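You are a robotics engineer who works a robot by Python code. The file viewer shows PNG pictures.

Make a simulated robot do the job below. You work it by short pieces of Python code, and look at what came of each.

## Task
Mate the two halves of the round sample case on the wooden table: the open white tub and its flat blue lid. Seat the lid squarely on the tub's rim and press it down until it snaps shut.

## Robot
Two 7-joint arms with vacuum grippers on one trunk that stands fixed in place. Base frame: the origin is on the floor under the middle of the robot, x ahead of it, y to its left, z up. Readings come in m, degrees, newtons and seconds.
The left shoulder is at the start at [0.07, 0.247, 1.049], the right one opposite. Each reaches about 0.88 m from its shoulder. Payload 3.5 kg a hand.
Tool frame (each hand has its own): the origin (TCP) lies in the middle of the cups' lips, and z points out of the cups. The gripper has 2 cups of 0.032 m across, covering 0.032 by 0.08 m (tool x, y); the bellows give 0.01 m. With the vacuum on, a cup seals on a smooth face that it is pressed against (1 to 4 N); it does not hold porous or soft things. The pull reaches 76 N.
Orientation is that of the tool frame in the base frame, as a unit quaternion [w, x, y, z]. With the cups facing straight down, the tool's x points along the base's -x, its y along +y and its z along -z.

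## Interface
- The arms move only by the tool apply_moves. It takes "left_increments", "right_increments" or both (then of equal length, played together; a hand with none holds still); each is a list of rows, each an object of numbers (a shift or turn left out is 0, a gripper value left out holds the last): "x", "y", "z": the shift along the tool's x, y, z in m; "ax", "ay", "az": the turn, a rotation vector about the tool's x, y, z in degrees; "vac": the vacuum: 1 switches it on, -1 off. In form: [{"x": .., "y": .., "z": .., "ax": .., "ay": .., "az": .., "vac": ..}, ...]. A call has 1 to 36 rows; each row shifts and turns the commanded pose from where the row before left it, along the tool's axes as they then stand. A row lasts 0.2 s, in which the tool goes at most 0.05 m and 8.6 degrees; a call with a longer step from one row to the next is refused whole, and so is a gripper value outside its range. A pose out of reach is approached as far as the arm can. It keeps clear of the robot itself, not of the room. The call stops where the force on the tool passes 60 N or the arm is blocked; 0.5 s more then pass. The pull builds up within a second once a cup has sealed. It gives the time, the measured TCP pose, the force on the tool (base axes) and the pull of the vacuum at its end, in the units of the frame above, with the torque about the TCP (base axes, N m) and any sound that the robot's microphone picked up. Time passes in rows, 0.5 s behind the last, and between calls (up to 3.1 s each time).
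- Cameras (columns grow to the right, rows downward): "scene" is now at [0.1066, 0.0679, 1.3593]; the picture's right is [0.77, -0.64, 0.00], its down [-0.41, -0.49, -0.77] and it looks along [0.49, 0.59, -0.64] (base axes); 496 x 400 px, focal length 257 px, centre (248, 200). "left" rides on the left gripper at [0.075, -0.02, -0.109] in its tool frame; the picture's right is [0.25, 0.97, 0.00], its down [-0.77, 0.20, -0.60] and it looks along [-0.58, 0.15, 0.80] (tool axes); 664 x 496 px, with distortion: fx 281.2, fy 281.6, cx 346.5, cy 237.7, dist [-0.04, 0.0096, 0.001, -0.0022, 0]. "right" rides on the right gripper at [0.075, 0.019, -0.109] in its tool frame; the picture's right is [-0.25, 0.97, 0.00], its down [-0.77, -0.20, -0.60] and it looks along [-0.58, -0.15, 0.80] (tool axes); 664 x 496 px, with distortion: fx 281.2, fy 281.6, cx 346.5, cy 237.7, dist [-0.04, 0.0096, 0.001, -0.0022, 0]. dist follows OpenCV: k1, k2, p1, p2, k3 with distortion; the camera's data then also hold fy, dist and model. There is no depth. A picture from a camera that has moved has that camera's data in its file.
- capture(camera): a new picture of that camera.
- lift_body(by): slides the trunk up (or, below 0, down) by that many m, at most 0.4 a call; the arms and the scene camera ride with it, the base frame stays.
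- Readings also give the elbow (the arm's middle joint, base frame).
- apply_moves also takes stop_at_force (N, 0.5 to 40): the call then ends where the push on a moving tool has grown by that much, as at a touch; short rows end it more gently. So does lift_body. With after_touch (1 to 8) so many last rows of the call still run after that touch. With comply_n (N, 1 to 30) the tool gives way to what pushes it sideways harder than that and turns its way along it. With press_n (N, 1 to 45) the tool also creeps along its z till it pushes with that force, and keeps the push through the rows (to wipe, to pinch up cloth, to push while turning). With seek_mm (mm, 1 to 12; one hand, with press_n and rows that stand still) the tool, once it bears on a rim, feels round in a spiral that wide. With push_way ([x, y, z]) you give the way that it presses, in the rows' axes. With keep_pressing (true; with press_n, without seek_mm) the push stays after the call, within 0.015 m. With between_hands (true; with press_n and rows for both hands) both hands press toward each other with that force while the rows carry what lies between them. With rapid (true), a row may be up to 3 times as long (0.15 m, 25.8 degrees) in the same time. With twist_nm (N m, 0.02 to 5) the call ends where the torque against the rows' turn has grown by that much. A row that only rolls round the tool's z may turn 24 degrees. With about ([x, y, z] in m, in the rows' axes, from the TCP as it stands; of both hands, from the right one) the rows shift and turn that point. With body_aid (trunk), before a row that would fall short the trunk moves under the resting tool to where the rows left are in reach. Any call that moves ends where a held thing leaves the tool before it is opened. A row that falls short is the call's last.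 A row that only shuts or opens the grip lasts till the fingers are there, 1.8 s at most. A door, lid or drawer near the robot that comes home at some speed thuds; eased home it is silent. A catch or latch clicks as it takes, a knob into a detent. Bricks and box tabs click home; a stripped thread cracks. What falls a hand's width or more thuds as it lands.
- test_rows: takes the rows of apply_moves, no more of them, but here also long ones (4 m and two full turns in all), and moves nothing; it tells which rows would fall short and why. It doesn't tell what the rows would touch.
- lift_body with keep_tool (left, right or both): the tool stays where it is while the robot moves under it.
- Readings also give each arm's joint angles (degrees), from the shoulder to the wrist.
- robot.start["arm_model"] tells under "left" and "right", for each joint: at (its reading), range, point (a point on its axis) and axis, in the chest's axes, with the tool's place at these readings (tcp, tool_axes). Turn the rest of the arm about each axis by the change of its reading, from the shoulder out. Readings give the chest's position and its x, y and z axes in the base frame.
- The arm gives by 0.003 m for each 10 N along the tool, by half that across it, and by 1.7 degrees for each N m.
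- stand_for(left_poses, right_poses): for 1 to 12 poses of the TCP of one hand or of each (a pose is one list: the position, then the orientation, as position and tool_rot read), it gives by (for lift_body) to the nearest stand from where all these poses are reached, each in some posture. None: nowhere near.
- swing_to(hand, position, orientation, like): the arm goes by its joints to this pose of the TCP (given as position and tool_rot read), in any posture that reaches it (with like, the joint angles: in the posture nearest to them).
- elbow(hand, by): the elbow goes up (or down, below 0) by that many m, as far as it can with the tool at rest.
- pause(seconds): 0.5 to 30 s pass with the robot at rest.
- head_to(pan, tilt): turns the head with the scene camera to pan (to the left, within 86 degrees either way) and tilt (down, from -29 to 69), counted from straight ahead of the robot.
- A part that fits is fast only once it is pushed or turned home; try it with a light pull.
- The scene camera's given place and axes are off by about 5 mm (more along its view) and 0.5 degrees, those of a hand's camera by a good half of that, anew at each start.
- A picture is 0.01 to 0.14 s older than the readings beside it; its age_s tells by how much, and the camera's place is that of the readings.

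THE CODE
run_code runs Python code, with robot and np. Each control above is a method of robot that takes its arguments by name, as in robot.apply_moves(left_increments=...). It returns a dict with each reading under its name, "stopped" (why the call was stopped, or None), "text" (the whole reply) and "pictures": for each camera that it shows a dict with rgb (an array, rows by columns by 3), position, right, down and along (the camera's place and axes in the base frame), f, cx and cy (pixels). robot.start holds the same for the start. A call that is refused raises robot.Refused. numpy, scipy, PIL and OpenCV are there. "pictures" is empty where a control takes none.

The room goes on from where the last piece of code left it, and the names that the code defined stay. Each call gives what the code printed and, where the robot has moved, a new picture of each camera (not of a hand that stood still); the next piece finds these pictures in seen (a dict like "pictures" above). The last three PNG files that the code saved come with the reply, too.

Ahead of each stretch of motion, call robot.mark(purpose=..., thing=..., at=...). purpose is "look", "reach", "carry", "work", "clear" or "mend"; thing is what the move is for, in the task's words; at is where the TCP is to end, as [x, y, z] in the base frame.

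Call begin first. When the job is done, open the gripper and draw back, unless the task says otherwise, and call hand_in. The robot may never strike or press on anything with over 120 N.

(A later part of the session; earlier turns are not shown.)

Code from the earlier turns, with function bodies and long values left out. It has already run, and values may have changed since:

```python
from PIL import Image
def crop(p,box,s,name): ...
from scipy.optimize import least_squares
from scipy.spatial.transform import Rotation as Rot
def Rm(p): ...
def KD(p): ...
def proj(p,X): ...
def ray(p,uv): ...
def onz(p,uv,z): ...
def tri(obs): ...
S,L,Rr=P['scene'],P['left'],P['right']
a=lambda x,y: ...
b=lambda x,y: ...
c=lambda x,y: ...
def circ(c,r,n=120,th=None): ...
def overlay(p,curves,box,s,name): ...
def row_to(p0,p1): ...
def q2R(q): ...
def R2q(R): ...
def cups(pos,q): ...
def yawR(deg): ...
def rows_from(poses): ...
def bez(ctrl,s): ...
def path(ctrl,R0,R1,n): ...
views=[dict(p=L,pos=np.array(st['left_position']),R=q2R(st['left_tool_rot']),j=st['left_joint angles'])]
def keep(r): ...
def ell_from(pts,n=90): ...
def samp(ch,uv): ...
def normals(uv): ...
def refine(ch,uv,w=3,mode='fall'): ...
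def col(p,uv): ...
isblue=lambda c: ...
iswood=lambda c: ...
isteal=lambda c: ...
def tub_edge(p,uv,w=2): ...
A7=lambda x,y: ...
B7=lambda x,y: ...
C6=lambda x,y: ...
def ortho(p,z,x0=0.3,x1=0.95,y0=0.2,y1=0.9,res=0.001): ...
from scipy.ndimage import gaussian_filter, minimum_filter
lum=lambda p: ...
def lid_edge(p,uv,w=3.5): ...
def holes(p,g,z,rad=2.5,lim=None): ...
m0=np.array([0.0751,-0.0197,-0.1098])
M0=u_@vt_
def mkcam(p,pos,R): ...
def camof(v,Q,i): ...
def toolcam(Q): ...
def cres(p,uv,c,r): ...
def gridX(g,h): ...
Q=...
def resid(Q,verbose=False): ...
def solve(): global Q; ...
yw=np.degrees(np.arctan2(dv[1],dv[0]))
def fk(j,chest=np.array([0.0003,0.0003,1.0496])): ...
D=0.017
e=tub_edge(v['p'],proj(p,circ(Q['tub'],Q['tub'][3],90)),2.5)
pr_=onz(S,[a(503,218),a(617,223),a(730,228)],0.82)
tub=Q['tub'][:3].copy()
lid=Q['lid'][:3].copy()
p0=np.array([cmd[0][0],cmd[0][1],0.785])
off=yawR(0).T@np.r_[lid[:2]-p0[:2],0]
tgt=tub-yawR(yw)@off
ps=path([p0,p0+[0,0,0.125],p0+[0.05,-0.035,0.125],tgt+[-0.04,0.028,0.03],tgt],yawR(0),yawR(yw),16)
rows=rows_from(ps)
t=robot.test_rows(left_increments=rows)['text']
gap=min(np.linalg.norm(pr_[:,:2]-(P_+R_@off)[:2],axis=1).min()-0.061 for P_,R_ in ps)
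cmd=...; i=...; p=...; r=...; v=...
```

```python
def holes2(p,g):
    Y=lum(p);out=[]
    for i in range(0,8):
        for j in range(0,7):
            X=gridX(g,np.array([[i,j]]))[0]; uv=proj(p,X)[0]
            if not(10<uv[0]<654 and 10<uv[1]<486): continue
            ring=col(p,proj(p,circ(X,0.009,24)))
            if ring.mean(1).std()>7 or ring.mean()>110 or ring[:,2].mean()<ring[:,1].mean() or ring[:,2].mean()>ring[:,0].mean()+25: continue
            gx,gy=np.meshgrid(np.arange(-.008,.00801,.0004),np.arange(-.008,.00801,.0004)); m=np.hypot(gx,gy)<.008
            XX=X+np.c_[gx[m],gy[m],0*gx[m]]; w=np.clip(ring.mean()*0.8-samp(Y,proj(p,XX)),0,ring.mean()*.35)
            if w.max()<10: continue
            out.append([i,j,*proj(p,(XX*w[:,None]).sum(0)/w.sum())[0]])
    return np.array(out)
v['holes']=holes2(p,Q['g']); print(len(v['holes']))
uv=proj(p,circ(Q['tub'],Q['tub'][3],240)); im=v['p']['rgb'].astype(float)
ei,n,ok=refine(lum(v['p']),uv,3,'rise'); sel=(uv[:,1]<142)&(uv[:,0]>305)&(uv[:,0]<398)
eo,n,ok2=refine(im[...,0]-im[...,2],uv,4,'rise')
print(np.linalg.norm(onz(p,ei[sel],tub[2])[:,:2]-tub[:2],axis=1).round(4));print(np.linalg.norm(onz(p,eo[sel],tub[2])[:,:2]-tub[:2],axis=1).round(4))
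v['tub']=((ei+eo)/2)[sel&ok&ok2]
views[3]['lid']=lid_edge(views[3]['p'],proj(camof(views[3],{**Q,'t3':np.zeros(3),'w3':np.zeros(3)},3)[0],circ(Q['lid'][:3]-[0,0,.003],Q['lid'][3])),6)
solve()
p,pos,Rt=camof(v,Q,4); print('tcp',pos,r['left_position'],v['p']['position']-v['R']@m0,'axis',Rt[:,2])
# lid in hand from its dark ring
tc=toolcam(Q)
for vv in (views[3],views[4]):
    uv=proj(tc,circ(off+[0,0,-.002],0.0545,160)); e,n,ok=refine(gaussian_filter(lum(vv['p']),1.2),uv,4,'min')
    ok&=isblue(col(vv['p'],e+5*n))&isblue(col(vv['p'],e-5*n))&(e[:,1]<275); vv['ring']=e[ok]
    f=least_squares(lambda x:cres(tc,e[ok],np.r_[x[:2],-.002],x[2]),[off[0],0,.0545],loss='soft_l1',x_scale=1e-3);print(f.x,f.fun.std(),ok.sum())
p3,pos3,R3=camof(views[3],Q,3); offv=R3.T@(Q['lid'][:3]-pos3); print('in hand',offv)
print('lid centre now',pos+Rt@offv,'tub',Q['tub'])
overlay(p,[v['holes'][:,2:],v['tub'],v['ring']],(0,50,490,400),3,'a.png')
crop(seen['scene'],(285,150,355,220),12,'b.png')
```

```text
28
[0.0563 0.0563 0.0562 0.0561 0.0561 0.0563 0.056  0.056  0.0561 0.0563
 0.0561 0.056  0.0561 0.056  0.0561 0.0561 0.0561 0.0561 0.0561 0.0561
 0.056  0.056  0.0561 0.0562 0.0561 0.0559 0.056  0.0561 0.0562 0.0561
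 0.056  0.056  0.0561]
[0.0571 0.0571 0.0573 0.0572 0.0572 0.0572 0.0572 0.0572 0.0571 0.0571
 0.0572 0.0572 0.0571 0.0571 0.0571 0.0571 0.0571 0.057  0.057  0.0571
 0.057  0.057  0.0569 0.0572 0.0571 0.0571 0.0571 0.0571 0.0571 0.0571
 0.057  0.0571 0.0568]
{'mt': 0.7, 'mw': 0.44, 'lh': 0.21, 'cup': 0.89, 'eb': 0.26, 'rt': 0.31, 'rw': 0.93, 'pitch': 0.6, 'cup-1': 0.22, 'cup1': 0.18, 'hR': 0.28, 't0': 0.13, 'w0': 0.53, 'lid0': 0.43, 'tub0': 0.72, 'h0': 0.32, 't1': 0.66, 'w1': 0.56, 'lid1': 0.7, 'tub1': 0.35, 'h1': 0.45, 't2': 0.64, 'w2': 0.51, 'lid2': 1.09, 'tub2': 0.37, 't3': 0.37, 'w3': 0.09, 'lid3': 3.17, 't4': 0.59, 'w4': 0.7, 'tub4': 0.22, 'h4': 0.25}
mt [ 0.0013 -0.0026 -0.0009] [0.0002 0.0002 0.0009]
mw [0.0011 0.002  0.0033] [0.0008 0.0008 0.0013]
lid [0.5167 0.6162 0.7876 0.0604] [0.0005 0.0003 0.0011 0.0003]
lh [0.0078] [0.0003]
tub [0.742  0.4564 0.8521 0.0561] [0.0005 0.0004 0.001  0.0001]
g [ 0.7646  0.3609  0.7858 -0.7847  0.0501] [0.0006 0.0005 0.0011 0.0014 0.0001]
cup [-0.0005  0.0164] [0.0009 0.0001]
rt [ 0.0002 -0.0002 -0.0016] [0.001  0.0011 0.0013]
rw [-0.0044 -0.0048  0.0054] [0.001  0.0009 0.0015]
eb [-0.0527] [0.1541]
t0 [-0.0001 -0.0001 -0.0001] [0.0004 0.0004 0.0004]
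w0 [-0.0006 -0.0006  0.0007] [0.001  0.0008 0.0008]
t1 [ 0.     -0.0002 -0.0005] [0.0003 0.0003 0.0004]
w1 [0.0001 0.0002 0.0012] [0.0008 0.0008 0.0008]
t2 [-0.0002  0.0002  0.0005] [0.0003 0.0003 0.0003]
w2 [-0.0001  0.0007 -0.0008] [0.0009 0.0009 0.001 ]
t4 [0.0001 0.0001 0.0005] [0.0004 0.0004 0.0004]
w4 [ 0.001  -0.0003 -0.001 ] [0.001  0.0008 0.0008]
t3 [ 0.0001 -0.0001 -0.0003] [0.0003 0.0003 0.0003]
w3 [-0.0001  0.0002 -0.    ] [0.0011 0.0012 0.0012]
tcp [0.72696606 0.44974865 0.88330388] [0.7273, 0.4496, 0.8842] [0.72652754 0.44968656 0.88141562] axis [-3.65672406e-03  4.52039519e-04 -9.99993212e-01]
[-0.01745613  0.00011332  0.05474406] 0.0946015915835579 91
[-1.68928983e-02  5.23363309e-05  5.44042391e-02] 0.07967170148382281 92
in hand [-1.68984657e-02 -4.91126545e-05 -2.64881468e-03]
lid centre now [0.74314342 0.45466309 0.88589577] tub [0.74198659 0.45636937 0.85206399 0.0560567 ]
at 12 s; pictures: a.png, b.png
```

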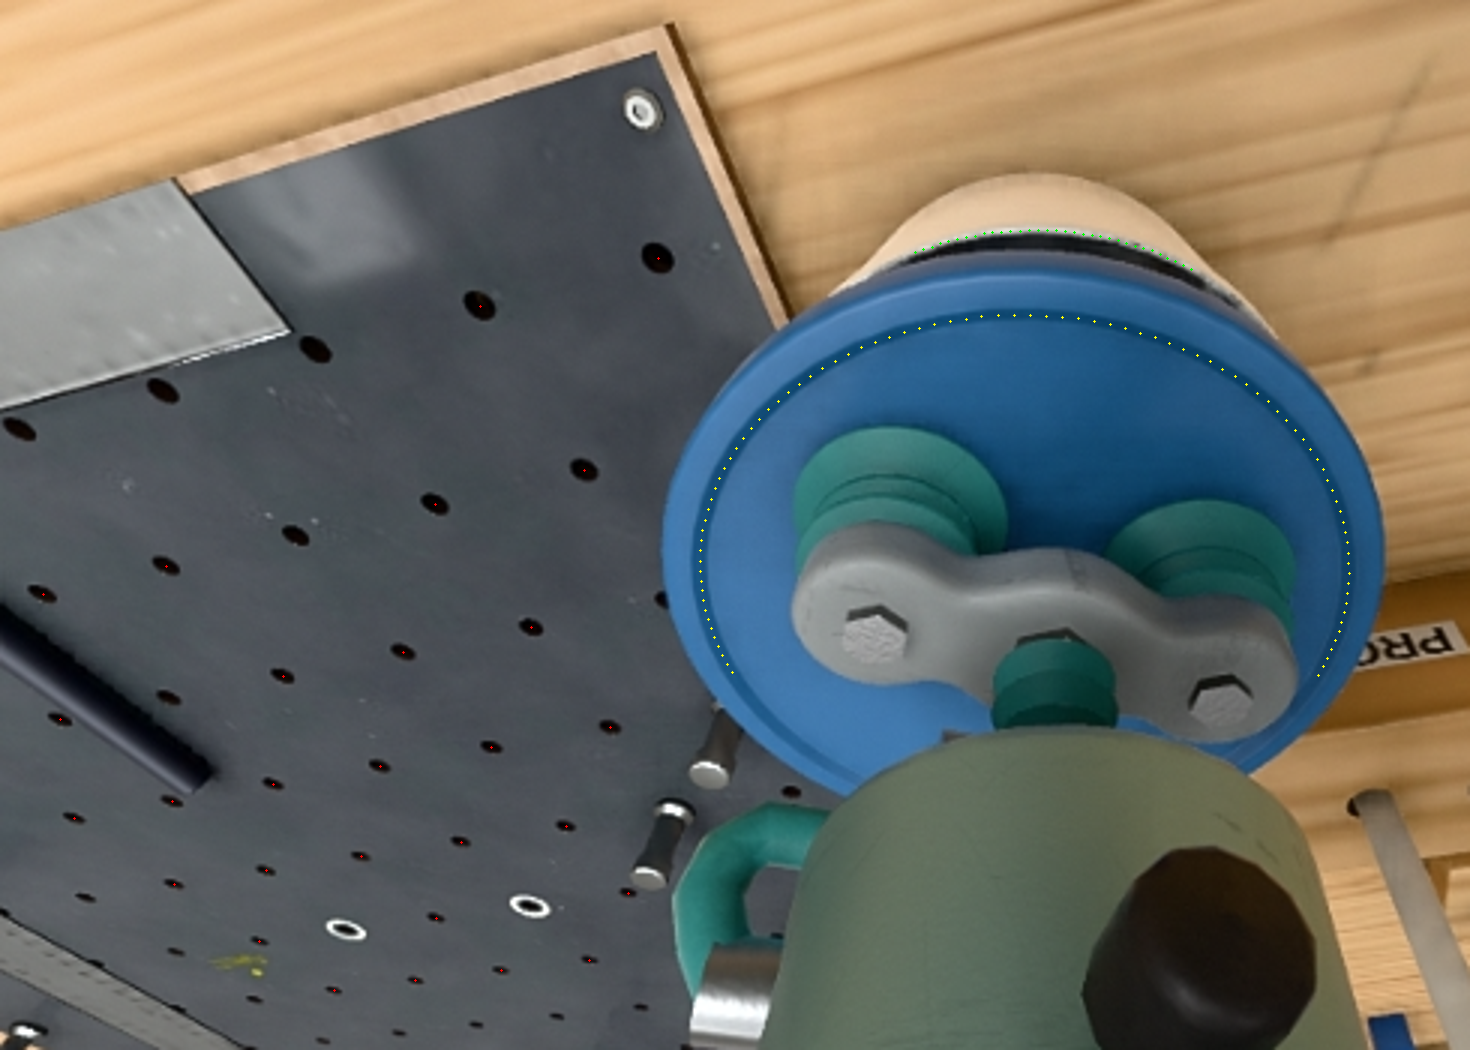

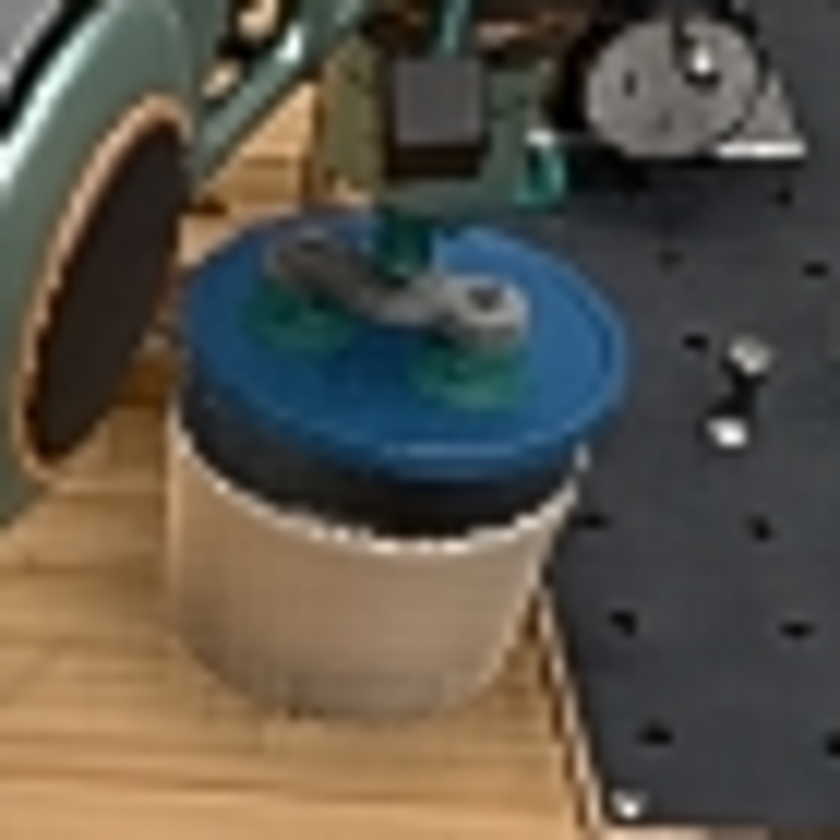

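```python
def locate(pic,R):
    # hand pose from the hole grid
    Mc=M0@Rot.from_rotvec(Q['mw']).as_matrix(); mc=m0+Q['mt']; pos0=pic['position']-R@m0
    mk=lambda x:(lambda Rt:(mkcam(pic,pos0+x[:3]+Rt@mc,Mc@Rt.T),pos0+x[:3],Rt))(Rot.from_rotvec(x[3:]).as_matrix()@R)
    h=holes2(mk(np.zeros(6))[0],Q['g'])
    f=least_squares(lambda x:(proj(mk(x)[0],gridX(Q['g'],h))-h[:,2:]).ravel(),np.zeros(6),loss='soft_l1',f_scale=.3,x_scale=1e-3)
    print('holes',len(h),'rms',f.fun.std().round(3)); return mk(f.x)
cap=robot.capture(camera='left'); print(cap['text'])
for pic in (v['p'],cap['pictures']['left']):
    pc,pos,Rt=locate(pic,v['R']); print(pic['position'],pos,Rt[:,2],'lid-tub',pos+Rt@offv-Q['tub'][:3])
```

```text
taken
holes 21 rms 0.051
[0.661  0.4088 0.9915] [0.72677865 0.44966105 0.88371777] [-0.00410164  0.00164481 -0.99999024] lid-tub [ 0.00097031 -0.00179607  0.03424434]
holes 22 rms 0.053
[0.661  0.4088 0.9915] [0.72677281 0.44967379 0.88376328] [-0.00422448  0.00165878 -0.9999897 ] lid-tub [ 0.00096494 -0.00178389  0.03428794]
at 12 s; pictures: none, as the robot has not moved
```

```python
dlt=np.array([-0.0007,0.0014,-0.022])
ps=path([cmd[0],cmd[0]+dlt],cmd[1],cmd[1],5)
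robot.mark(purpose='carry',thing='flat blue lid',at=[0.7258,0.4513,0.853])
r=robot.apply_moves(left_increments=rows_from(ps)); cmd=ps[-1]; print(cmd[0],r['text']); keep(r)
v=views[-1]
pc,pos,Rt=locate(v['p'],v['R']); print(pos,Rt[:,2],'lid-tub',pos+Rt@offv-Q['tub'][:3])
overlay(pc,[pos+circ(offv,Q['lid'][3])@Rt.T,circ(Q['tub'],Q['tub'][3])],(190,50,490,330),4,'a.png')
```

```text
[0.72510304 0.45242197 0.86      ] clock: 12.8
left_position: [0.725, 0.452, 0.8609]
left_tool_rot: [-0.001, -0.149, 0.989, 0.001]
left_contact_force: [0.4, 0.8, -0.2]
left_moment: [0.04, -0.02, 0.0]
left_pull: 75.3
left_joint angles: [103.4, 17.2, -5.5, 25.9, -5.8, -76.9, 4.7]
left_elbow: [0.4062, 0.3553, 1.0979]
right_position: [0.538, 0.0119, 1.1177]
right_tool_rot: [0.0, 0.001, 1.0, 0.001]
right_contact_force: [0.8, 0.0, 0.3]
right_moment: [-0.02, 0.02, -0.01]
right_pull: 0.0
right_joint angles: [147.8, -14.5, 40.2, 63.3, 57.1, -77.5, -15.2]
right_elbow: [0.2727, -0.139, 1.3225]
left joints allow a turn about the tool's z of: [190.0, -190.0]
trunk travel left (down, up): [-0.545, 0.295]
chest position: [0.0004, 0.0001, 1.0496]
chest axes: [[1.0, 0.0, -0.0002], [0.0, 1.0, 0.0], [0.0002, 0.0, 1.0]]
head pan, tilt: [50.1, 39.5]
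holes 26 rms 0.063
[0.72604693 0.4518649  0.8618063 ] [-0.00277085  0.00214645 -0.99999386] lid-tub [0.00023531 0.00040587 0.01235687]
at 13 s; pictures: scene, left, a.png
```

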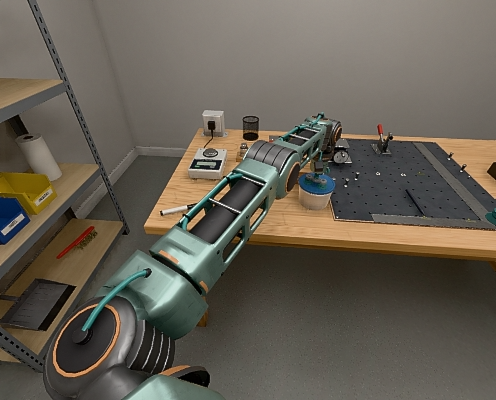

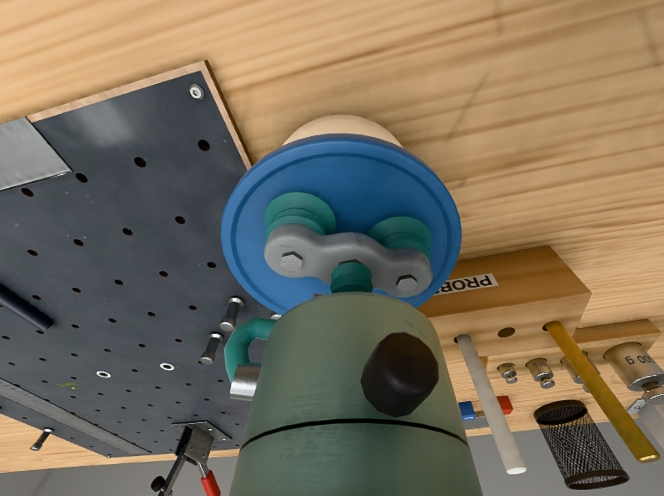

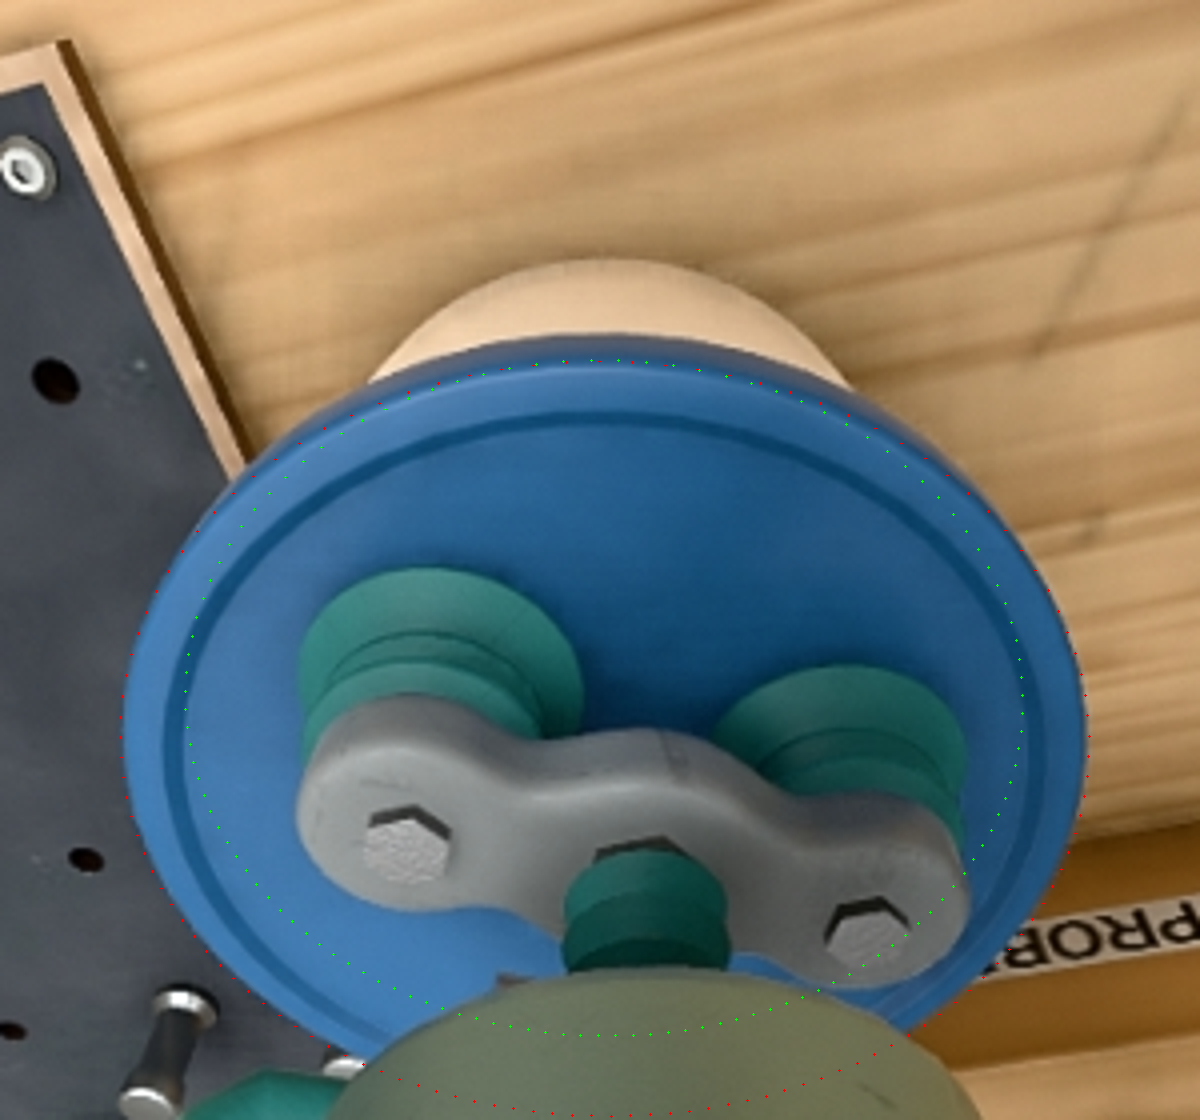

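```python
def inhand(pic,z0=-.002):
    uv=proj(tc,circ([-.0169,0,z0],0.0544,160))
    for it in range(2):
        e,n,ok=refine(gaussian_filter(lum(pic),1.2),uv,4,'min')
        ok&=isblue(col(pic,e+5*n))&isblue(col(pic,e-5*n))&(e[:,1]<280)
        f=least_squares(lambda x:cres(tc,e[ok],x,0.0544),[-.0169,0,z0],loss='soft_l1',f_scale=.3,x_scale=1e-3)
        uv=proj(tc,circ(f.x,0.0544,160))
    print('in hand',f.x.round(4),f.fun.std().round(2),ok.sum()); return f.x
def report(z0=-.002):
    v=views[-1]; pc,pos,Rt=locate(v['p'],v['R']); o=inhand(v['p'],z0)
    print('tcp',pos.round(4),'axis',Rt[:,2].round(4),'lid-tub',(pos+Rt@o-Q['tub'][:3]).round(4)); return pc,pos,Rt,o
report()
r=robot.apply_moves(left_increments=[dict(z=0.0015)]*2+[dict(z=0.001)]*14,stop_at_force=4); print(r['text']); keep(r)
pc,pos,Rt,o=report()
```

```text
holes 26 rms 0.063
in hand [-0.0169  0.     -0.0018] 0.09 95
tcp [0.726  0.4519 0.8618] axis [-0.0028  0.0021 -1.    ] lid-tub [0.0002 0.0005 0.0115]
clock: 15.2
left_position: [0.724, 0.4518, 0.8535]
left_tool_rot: [0.0, -0.153, 0.988, 0.001]
left_contact_force: [-0.4, 0.5, 1.0]
left_moment: [0.03, -0.01, 0.0]
left_pull: 76.0
left_joint angles: [103.3, 17.2, -5.5, 27.2, -5.6, -75.4, 5.0]
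left_elbow: [0.4076, 0.3523, 1.0966]
right_position: [0.5377, 0.0116, 1.1179]
right_tool_rot: [0.0, 0.001, 1.0, 0.001]
right_contact_force: [0.2, -0.4, 0.2]
right_moment: [-0.02, 0.0, 0.0]
right_pull: 0.1
right_joint angles: [147.8, -14.5, 40.2, 63.3, 57.1, -77.5, -15.2]
right_elbow: [0.2727, -0.139, 1.3225]
left joints allow a turn about the tool's z of: [190.0, -190.0]
trunk travel left (down, up): [-0.545, 0.295]
chest position: [0.0, -0.0001, 1.0496]
chest axes: [[1.0, 0.0, 0.0002], [0.0, 1.0, 0.0002], [-0.0002, -0.0002, 1.0]]
head pan, tilt: [50.1, 39.5]
stopped in row 10 (left hand): the force on the tool changed by as much as was asked; the commanded pose now lies on the row's line, as far along as the tool got
holes 26 rms 0.047
in hand [-0.0169  0.     -0.0017] 0.08 95
tcp [0.7252 0.451  0.8539] axis [ 2.0e-04  2.7e-03 -1.0e+00] lid-tub [-0.0007 -0.0002  0.0035]
at 15 s; pictures: scene, left
```

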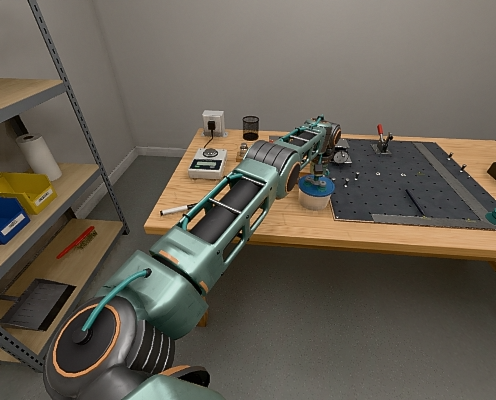

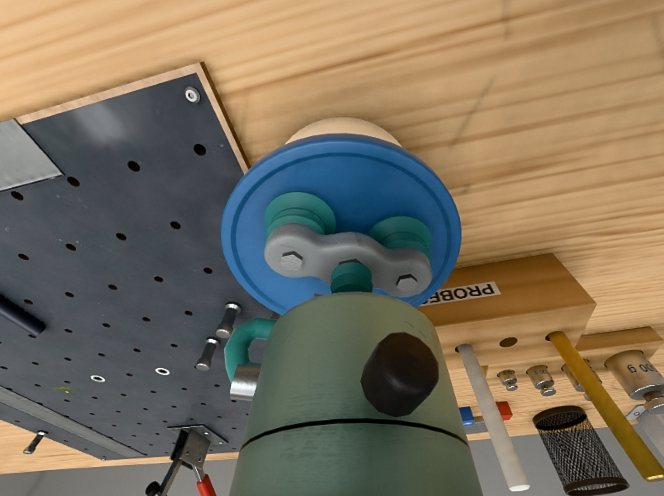

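```python
robot.mark(purpose='work',thing='flat blue lid on the white tub',at=[0.725,0.4515,0.85])
r=robot.apply_moves(left_increments=[dict() for _ in range(8)],press_n=30); print(r['text']); keep(r)
pc,pos,Rt,o=report(-.003)
```

```text
clock: 17.2
left_position: [0.7251, 0.4509, 0.8497]
left_tool_rot: [0.006, -0.153, 0.988, 0.001]
left_contact_force: [0.1, 2.4, 27.9]
left_mean force: [-0.11, 1.65, 21.47]
left_moment: [-0.07, 0.09, 0.02]
left_pull: 75.2
left_joint angles: [101.8, 17.4, -4.9, 25.5, -5.5, -75.2, 4.9]
left_elbow: [0.406, 0.3562, 1.0893]
right_position: [0.5346, 0.0114, 1.1202]
right_tool_rot: [0.001, 0.0, 1.0, 0.001]
right_contact_force: [0.3, -0.1, 0.1]
right_mean force: [-0.01, -0.13, 0.08]
right_moment: [0.02, 0.0, -0.01]
right_pull: 0.1
right_joint angles: [147.8, -14.5, 40.3, 63.3, 57.1, -77.4, -15.2]
right_elbow: [0.2727, -0.139, 1.3225]
left joints allow a turn about the tool's z of: [190.0, -190.0]
trunk travel left (down, up): [-0.545, 0.295]
chest position: [-0.0029, -0.0021, 1.0494]
chest axes: [[1.0, 0.0, 0.0035], [0.0, 1.0, 0.0021], [-0.0035, -0.0021, 1.0]]
head pan, tilt: [50.1, 39.5]
heard: snap
holes 25 rms 0.059
in hand [-0.0169  0.     -0.0047] 0.1 93
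tcp [0.7251 0.4509 0.8493] axis [ 0.0105  0.0048 -0.9999] lid-tub [-0.0008 -0.0004  0.0021]
at 17 s; pictures: scene, right, left
```

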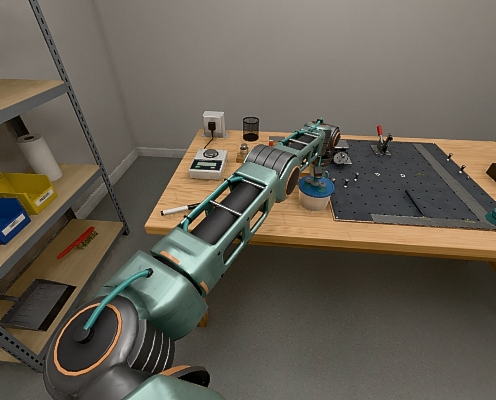

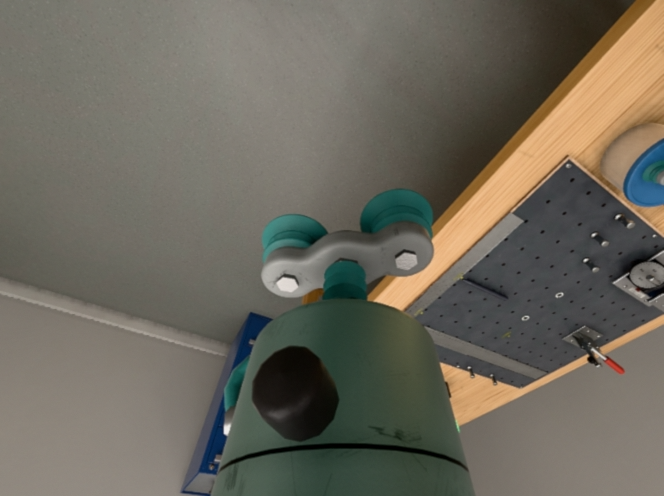

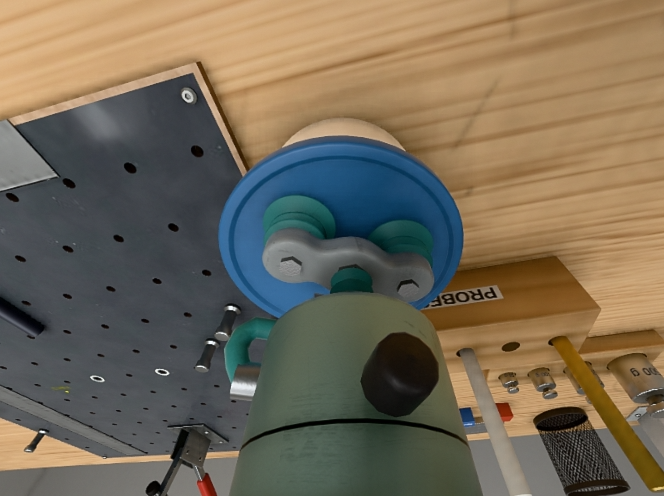

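```python
before=dict(seen)
robot.mark(purpose='work',thing='flat blue lid on the white tub (light pull to check)',at=[0.725,0.451,0.859])
r=robot.apply_moves(left_increments=[dict(z=-z) for z in (0.003,0.005,0.005,0.003,0.002)]+[dict(),dict()]); print(r['text']); keep(r)
pc,pos,Rt,o=report()
rp=robot.capture(camera='right')['pictures']['right']; sp=robot.capture(camera='scene')['pictures']['scene']
def strip(ps_,box,s,name):
    Image.fromarray(np.hstack([np.array(Image.fromarray(p['rgb']).crop(box).resize(((box[2]-box[0])*s,(box[3]-box[1])*s),Image.BICUBIC)) for p in ps_])).save(name)
strip([Rr,before['right'],rp],(584,110,664,220),6,'a.png'); strip([S,before['scene'],sp],(285,155,350,220),8,'b.png')
strip([views[-4]['p'],views[-3]['p'],views[-1]['p']],(280,100,410,160),4,'c.png')
```

```text
clock: 18.7
left_position: [0.7257, 0.451, 0.8508]
left_tool_rot: [0.0, -0.154, 0.988, 0.0]
left_contact_force: [0.3, 0.3, 0.2]
left_mean force: [-0.24, 0.19, 0.07]
left_moment: [0.02, -0.01, 0.02]
left_pull: 75.6
left_joint angles: [102.8, 17.2, -5.3, 26.7, -5.4, -75.5, 4.9]
left_elbow: [0.4079, 0.3573, 1.0934]
right_position: [0.5388, 0.0122, 1.1188]
right_tool_rot: [0.0, 0.0, 1.0, 0.0]
right_contact_force: [0.0, -0.7, 0.0]
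right_mean force: [0.38, 0.19, 0.16]
right_moment: [0.0, -0.03, 0.0]
right_pull: 0.1
right_joint angles: [147.8, -14.6, 40.2, 63.2, 57.1, -77.6, -15.3]
right_elbow: [0.2715, -0.1368, 1.3238]
left joints allow a turn about the tool's z of: [190.0, -190.0]
trunk travel left (down, up): [-0.545, 0.295]
chest position: [0.0009, -0.0014, 1.0486]
chest axes: [[1.0, 0.0, 0.0], [0.0, 1.0, 0.0002], [0.0, -0.0002, 1.0]]
head pan, tilt: [50.1, 39.5]
holes 26 rms 0.054
in hand [-0.0169  0.     -0.0054] 0.09 92
tcp [0.7256 0.4511 0.8513] axis [-7.0e-04  3.1e-03 -1.0e+00] lid-tub [-0.0002 -0.0001  0.0046]
at 19 s; pictures: scene, right, a.png, b.png, c.png
```

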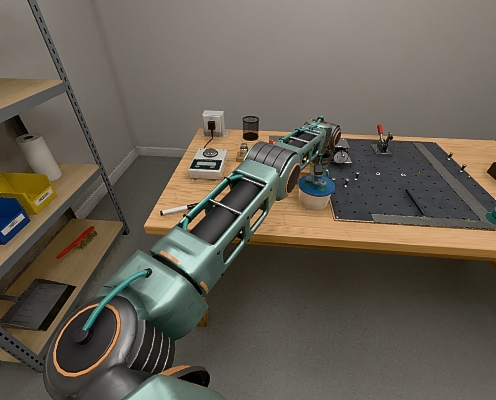

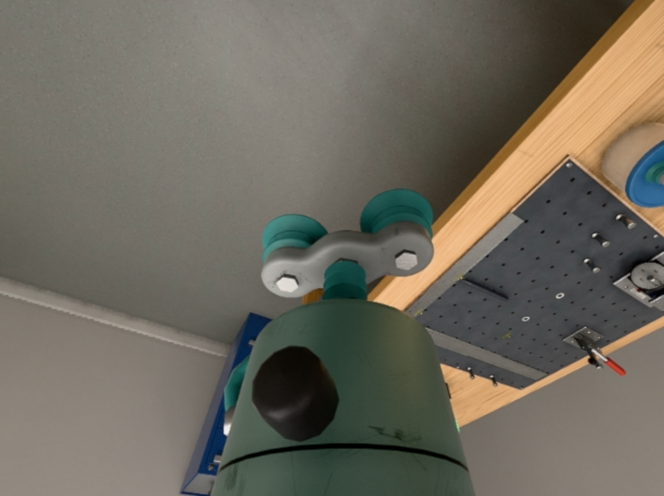

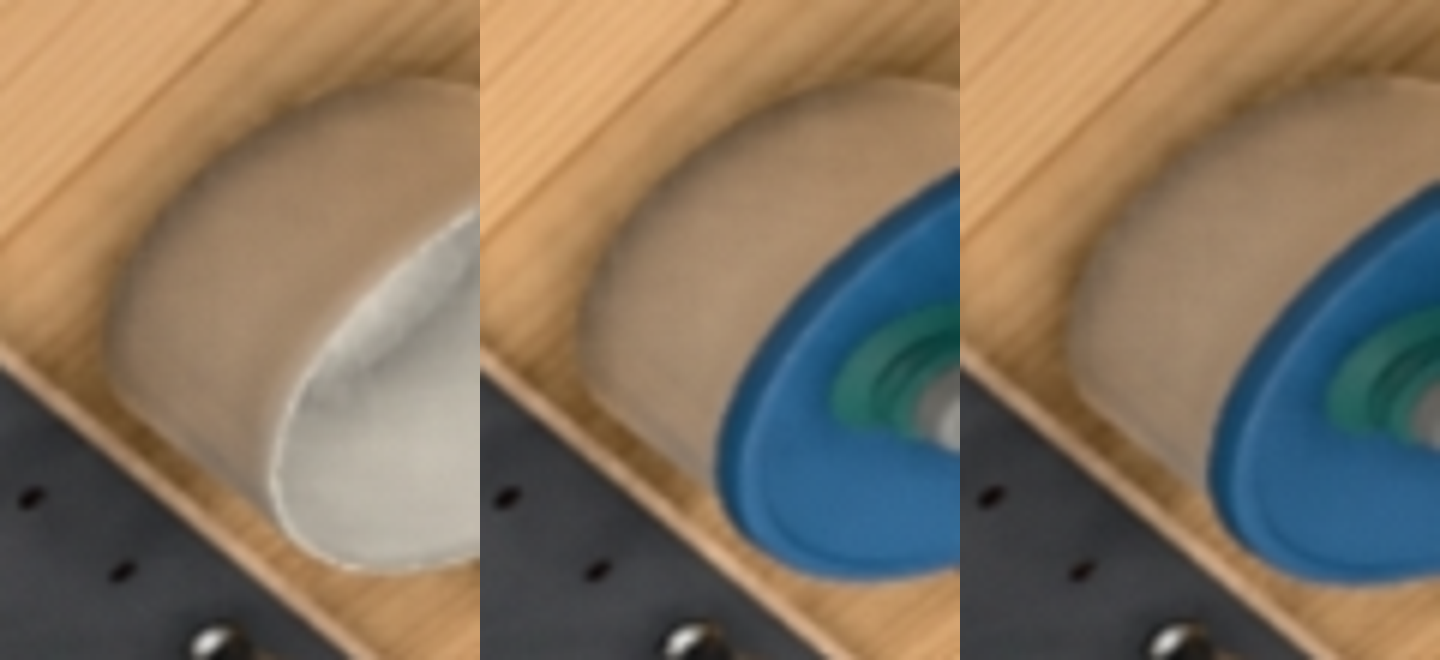

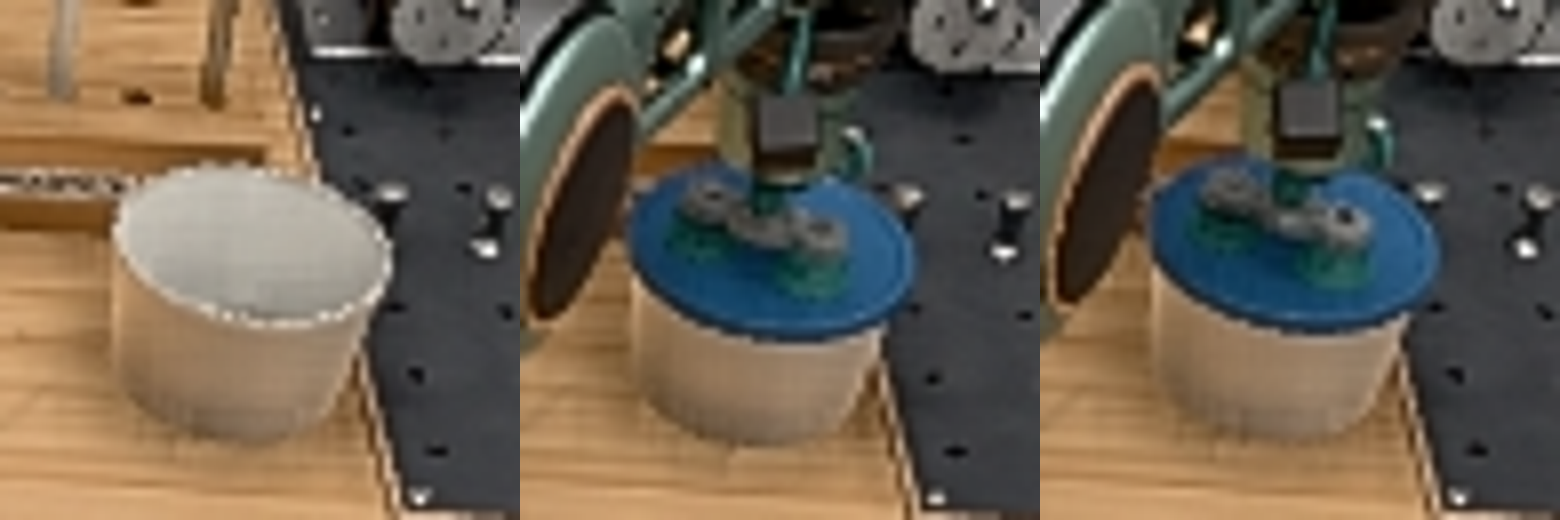

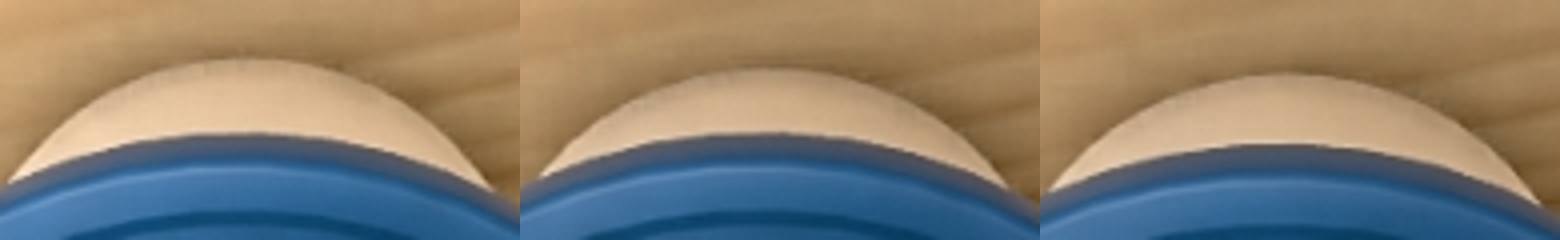

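```python
def locR(pic):
    base=mkcam(pic,pic['position']+Q['rt'],Rm(pic)@Rot.from_rotvec(Q['rw']).as_matrix())
    g=Q['g']; h=holes(base,[g[0],g[1],g[3],g[4]],g[2],3)
    mk=lambda x:mkcam(pic,base['position']+x[:3],Rm(base)@Rot.from_rotvec(x[3:]).as_matrix())
    f=least_squares(lambda x:np.r_[(proj(mk(x),gridX(g,h))-h[:,2:]).ravel(),x[:3]*100],np.zeros(6),loss='soft_l1',f_scale=.3,x_scale=1e-3); return mk(f.x)
def unwrap(pc,c,r,ths,zs):
    X=np.array([circ([c[0],c[1],z],r,th=ths) for z in zs]); return col(pc,proj(pc,X.reshape(-1,3))).reshape(len(zs),len(ths),3)
zs=np.arange(0.765,0.87,0.00025); ims=[]
for nm,pic in (('start',Rr),('pressed',before['right']),('pulled',rp)):
    pc_=locR(pic); U=unwrap(pc_,Q['tub'],0.0535,np.radians(np.arange(195,275,.25)),zs); ims.append(U[::-1])
    pr=(U[...,0]-U[...,2]).mean(1)/U.mean((1,2)); d=np.gradient(gaussian_filter(pr,2))
    print(nm,'foot',zs[zs<.8][d[zs<.8].argmin()].round(4),'lid edge',zs[zs>.82][d[zs>.82].argmin()].round(4))
Image.fromarray(np.hstack(ims).clip(0,255).astype(np.uint8)).save('a.png')
```

```text
start foot 0.7877 lid edge 0.848
pressed foot 0.7862 lid edge 0.8412
pulled foot 0.787 lid edge 0.8445
at 19 s; pictures: a.png
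```

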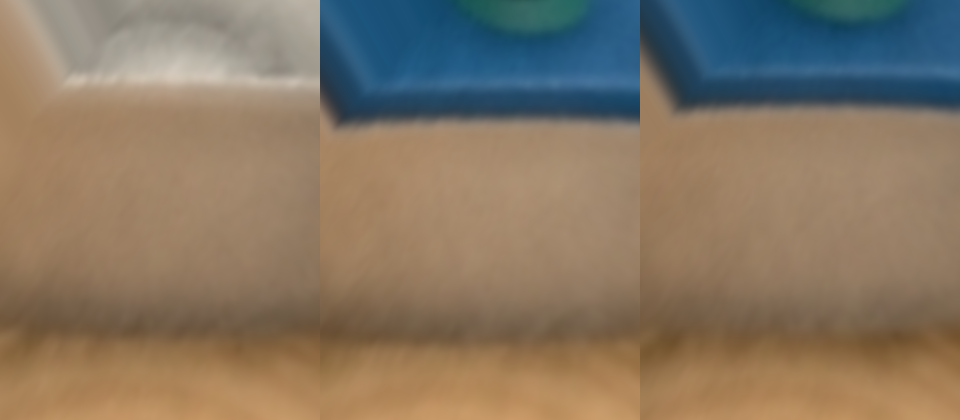

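```python
r=robot.apply_moves(left_increments=[dict(z=-z) for z in (0.002,0.004,0.002)]); print(r['text']); keep(r)
pc,pos,Rt,o=report(-.005)
rp2=robot.capture(camera='right')['pictures']['right']; sp2=robot.capture(camera='scene')['pictures']['scene']
pc_=locR(rp2); U=unwrap(pc_,Q['tub'],0.0535,np.radians(np.arange(195,275,.25)),zs); ims.append(U[::-1])
pr=(U[...,0]-U[...,2]).mean(1)/U.mean((1,2)); d=np.gradient(gaussian_filter(pr,2))
print('foot',zs[zs<.81][d[zs<.81].argmin()].round(4),'lid edge',zs[zs>.82][d[zs>.82].argmin()].round(4))
Image.fromarray(np.hstack(ims).clip(0,255).astype(np.uint8)).save('a.png')
strip([S,sp,sp2],(285,155,350,220),8,'b.png')
strip([views[-2]['p'],views[-1]['p']],(280,100,410,160),5,'c.png')
```

```text
clock: 19.6
left_position: [0.7246, 0.4522, 0.8568]
left_tool_rot: [0.0, -0.154, 0.988, 0.0]
left_contact_force: [0.9, -0.5, -0.3]
left_moment: [-0.01, 0.05, -0.04]
left_pull: 75.7
left_joint angles: [103.7, 17.2, -5.6, 27.2, -5.4, -75.8, 4.9]
left_elbow: [0.4099, 0.3531, 1.1006]
right_position: [0.5389, 0.0122, 1.1186]
right_tool_rot: [0.0, 0.0, 1.0, 0.0]
right_contact_force: [-0.9, -0.1, 0.8]
right_moment: [0.03, 0.02, 0.02]
right_pull: 0.1
right_joint angles: [147.8, -14.5, 40.2, 63.3, 57.1, -77.5, -15.2]
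right_elbow: [0.2723, -0.138, 1.3239]
left joints allow a turn about the tool's z of: [190.0, -190.0]
trunk travel left (down, up): [-0.545, 0.295]
chest position: [0.0009, -0.0013, 1.0486]
chest axes: [[1.0, 0.0, 0.0001], [0.0, 1.0, 0.0002], [-0.0001, -0.0002, 1.0]]
head pan, tilt: [50.1, 39.5]
holes 26 rms 0.042
in hand [-0.0169  0.     -0.0051] 0.09 92
tcp [0.7251 0.4516 0.8586] axis [-6.0e-04  3.3e-03 -1.0e+00] lid-tub [-0.0008  0.0004  0.0116]
foot 0.7922 lid edge 0.8512
at 20 s; pictures: scene, left, a.png, b.png, c.png
```

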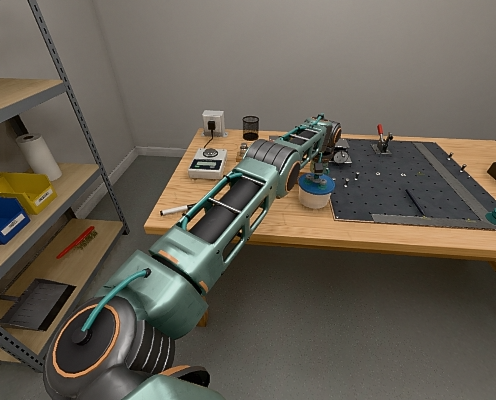

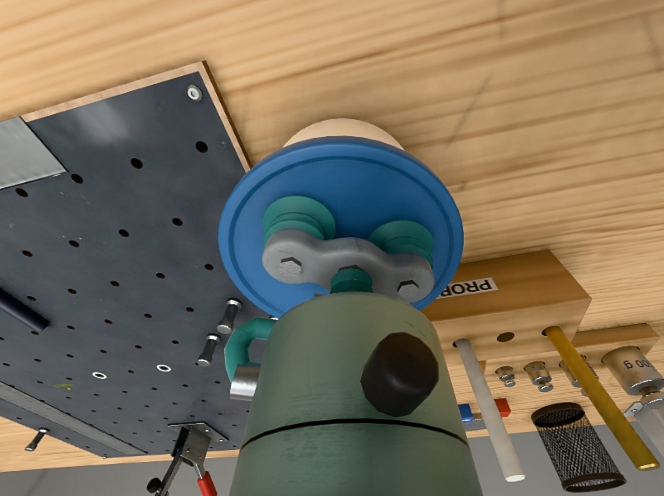

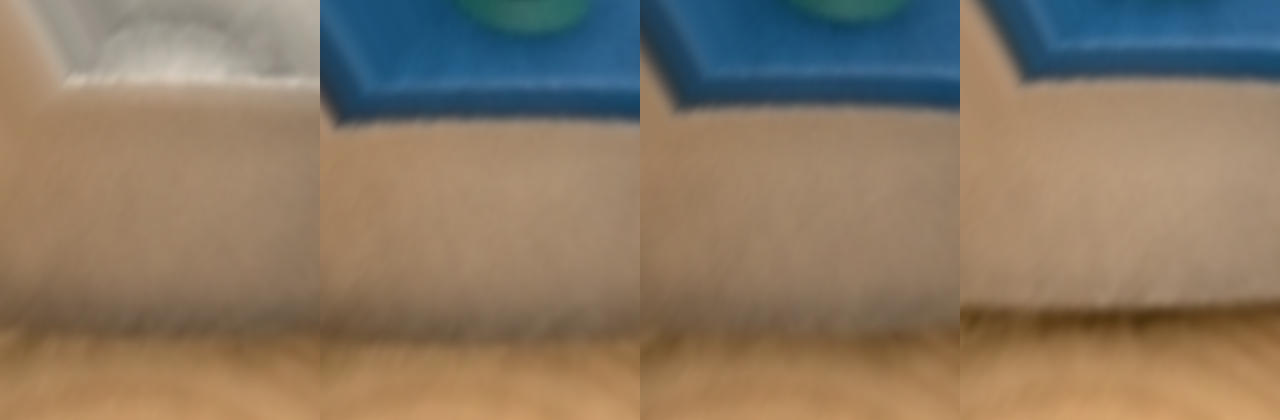

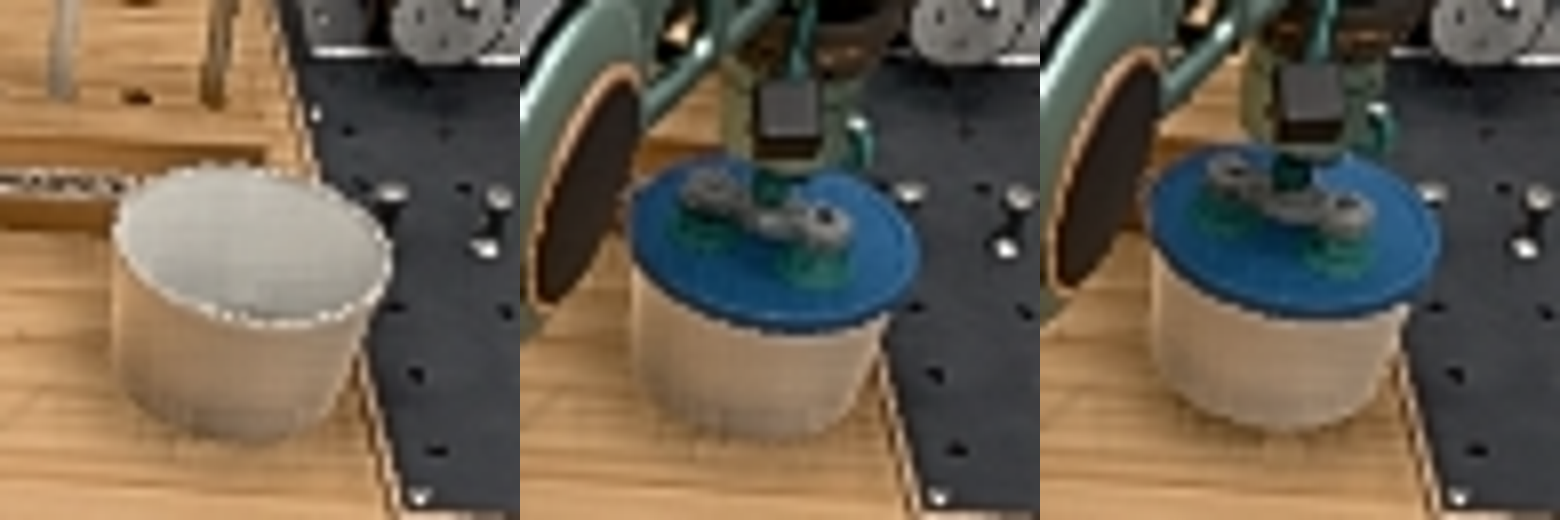

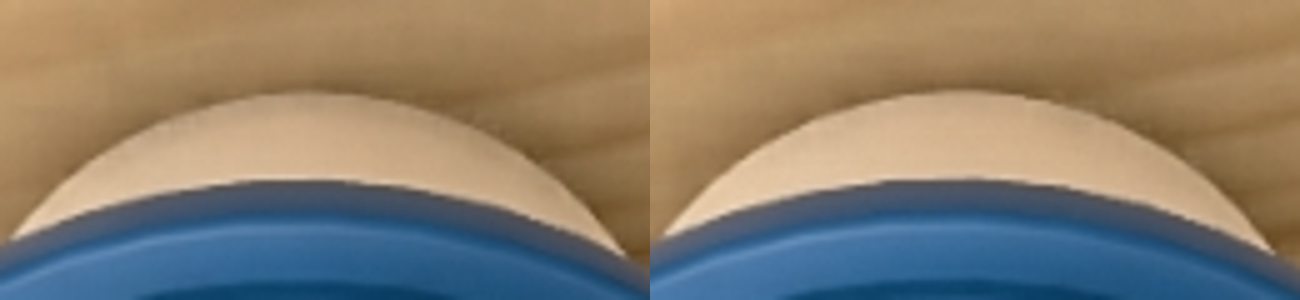

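```python
robot.mark(purpose='carry',thing='closed sample case',at=[0.725,0.4515,0.849])
r=robot.apply_moves(left_increments=[dict(z=0.0025)]*2+[dict(z=0.0012)]*12,stop_at_force=4); print(r['text']); keep(r)
pc,pos,Rt,o=report(-.005)
if (pos+Rt@o-Q['tub'][:3])[2]<0.0045 and r['stopped']:
    robot.mark(purpose='clear',thing='closed sample case',at=[0.60,0.43,0.97])
    r=robot.apply_moves(left_increments=[dict(vac=-1)]); print(r['left_pull'],r['left_contact_force'],r['left_position'])
```

```text
clock: 21.8
left_position: [0.7262, 0.4517, 0.8499]
left_tool_rot: [0.001, -0.154, 0.988, 0.001]
left_contact_force: [0.3, -0.3, 2.3]
left_moment: [-0.02, -0.01, -0.01]
left_pull: 75.6
left_joint angles: [102.8, 17.2, -5.3, 26.9, -5.4, -75.2, 4.8]
left_elbow: [0.4106, 0.3516, 1.0936]
right_position: [0.5386, 0.012, 1.1186]
right_tool_rot: [0.0, 0.0, 1.0, 0.0]
right_contact_force: [0.4, -1.0, 0.0]
right_moment: [0.0, -0.03, 0.0]
right_pull: 0.1
right_joint angles: [147.8, -14.5, 40.2, 63.3, 57.1, -77.5, -15.2]
right_elbow: [0.2723, -0.138, 1.3239]
left joints allow a turn about the tool's z of: [190.0, -190.0]
trunk travel left (down, up): [-0.545, 0.295]
chest position: [0.0007, -0.0015, 1.0486]
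chest axes: [[1.0, 0.0, 0.0004], [0.0, 1.0, 0.0003], [-0.0004, -0.0003, 1.0]]
head pan, tilt: [50.1, 39.5]
stopped in row 9 (left hand): the force on the tool changed by as much as was asked; the commanded pose now lies on the row's line, as far along as the tool got
holes 27 rms 0.054
in hand [-0.0169  0.     -0.0045] 0.09 93
tcp [0.7255 0.451  0.8498] axis [ 8.0e-04  2.5e-03 -1.0e+00] lid-tub [-0.0004 -0.0003  0.0023]
0.0 [0.1, -0.4, 2.8] [0.7252, 0.4512, 0.8504]
at 23 s; pictures: scene, left
```

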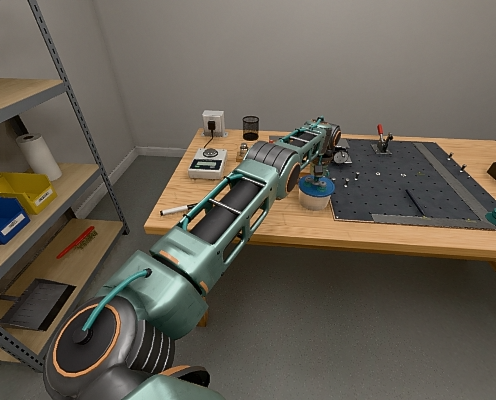

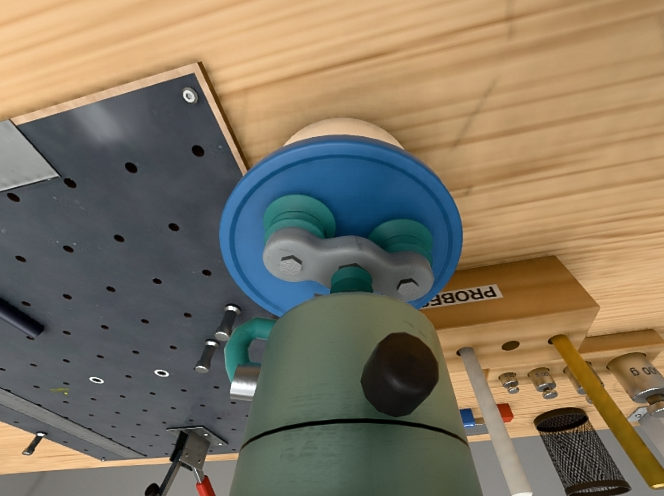

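```python
p0=np.array([0.7255,0.4513,0.849]); tgt=np.array([0.64,0.49,1.0])
ps=path([p0,p0+[0,0,0.08],tgt],yawR(yw),yawR(yw),9); rows=rows_from(ps)
print(robot.test_rows(left_increments=rows)['text'])
robot.mark(purpose='clear',thing='closed sample case',at=tgt.tolist())
r=robot.apply_moves(left_increments=rows); print(r['text']); keep(r)
v=views[-1]; pc,pos,Rt=locate(v['p'],v['R'])
overlay(pc,[circ(Q['tub'][:3]+[0,0,.003],Q['lid'][3])],(150,90,450,330),4,'a.png')
rp3=robot.capture(camera='right')['pictures']['right']; sp3=robot.capture(camera='scene')['pictures']['scene']
strip([S,sp3],(150,100,400,250),3,'b.png'); strip([Rr,rp3],(584,110,664,220),6,'c.png')
```

```text
every row is in reach
clock: 24.7
left_position: [0.6406, 0.4911, 0.9992]
left_tool_rot: [0.001, -0.154, 0.988, 0.0]
left_contact_force: [-0.3, 0.4, 0.8]
left_moment: [0.0, 0.0, 0.01]
left_pull: 0.0
left_joint angles: [132.7, 17.0, -18.2, 57.3, -8.0, -72.9, 0.6]
left_elbow: [0.337, 0.3646, 1.258]
right_position: [0.539, 0.0126, 1.1183]
right_tool_rot: [0.0, 0.0, 1.0, 0.0]
right_contact_force: [-0.3, 0.5, 0.0]
right_moment: [-0.02, 0.04, 0.0]
right_pull: 0.0
right_joint angles: [147.8, -14.5, 40.2, 63.3, 57.1, -77.5, -15.2]
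right_elbow: [0.2723, -0.138, 1.3239]
left joints allow a turn about the tool's z of: [240.0, -250.0]
trunk travel left (down, up): [-0.545, 0.295]
chest position: [0.0011, -0.001, 1.0486]
chest axes: [[1.0, 0.0, -0.0001], [0.0, 1.0, -0.0002], [0.0001, 0.0002, 1.0]]
head pan, tilt: [50.1, 39.5]
holes 40 rms 0.062
at 25 s; pictures: scene, left, a.png, b.png, c.png
```

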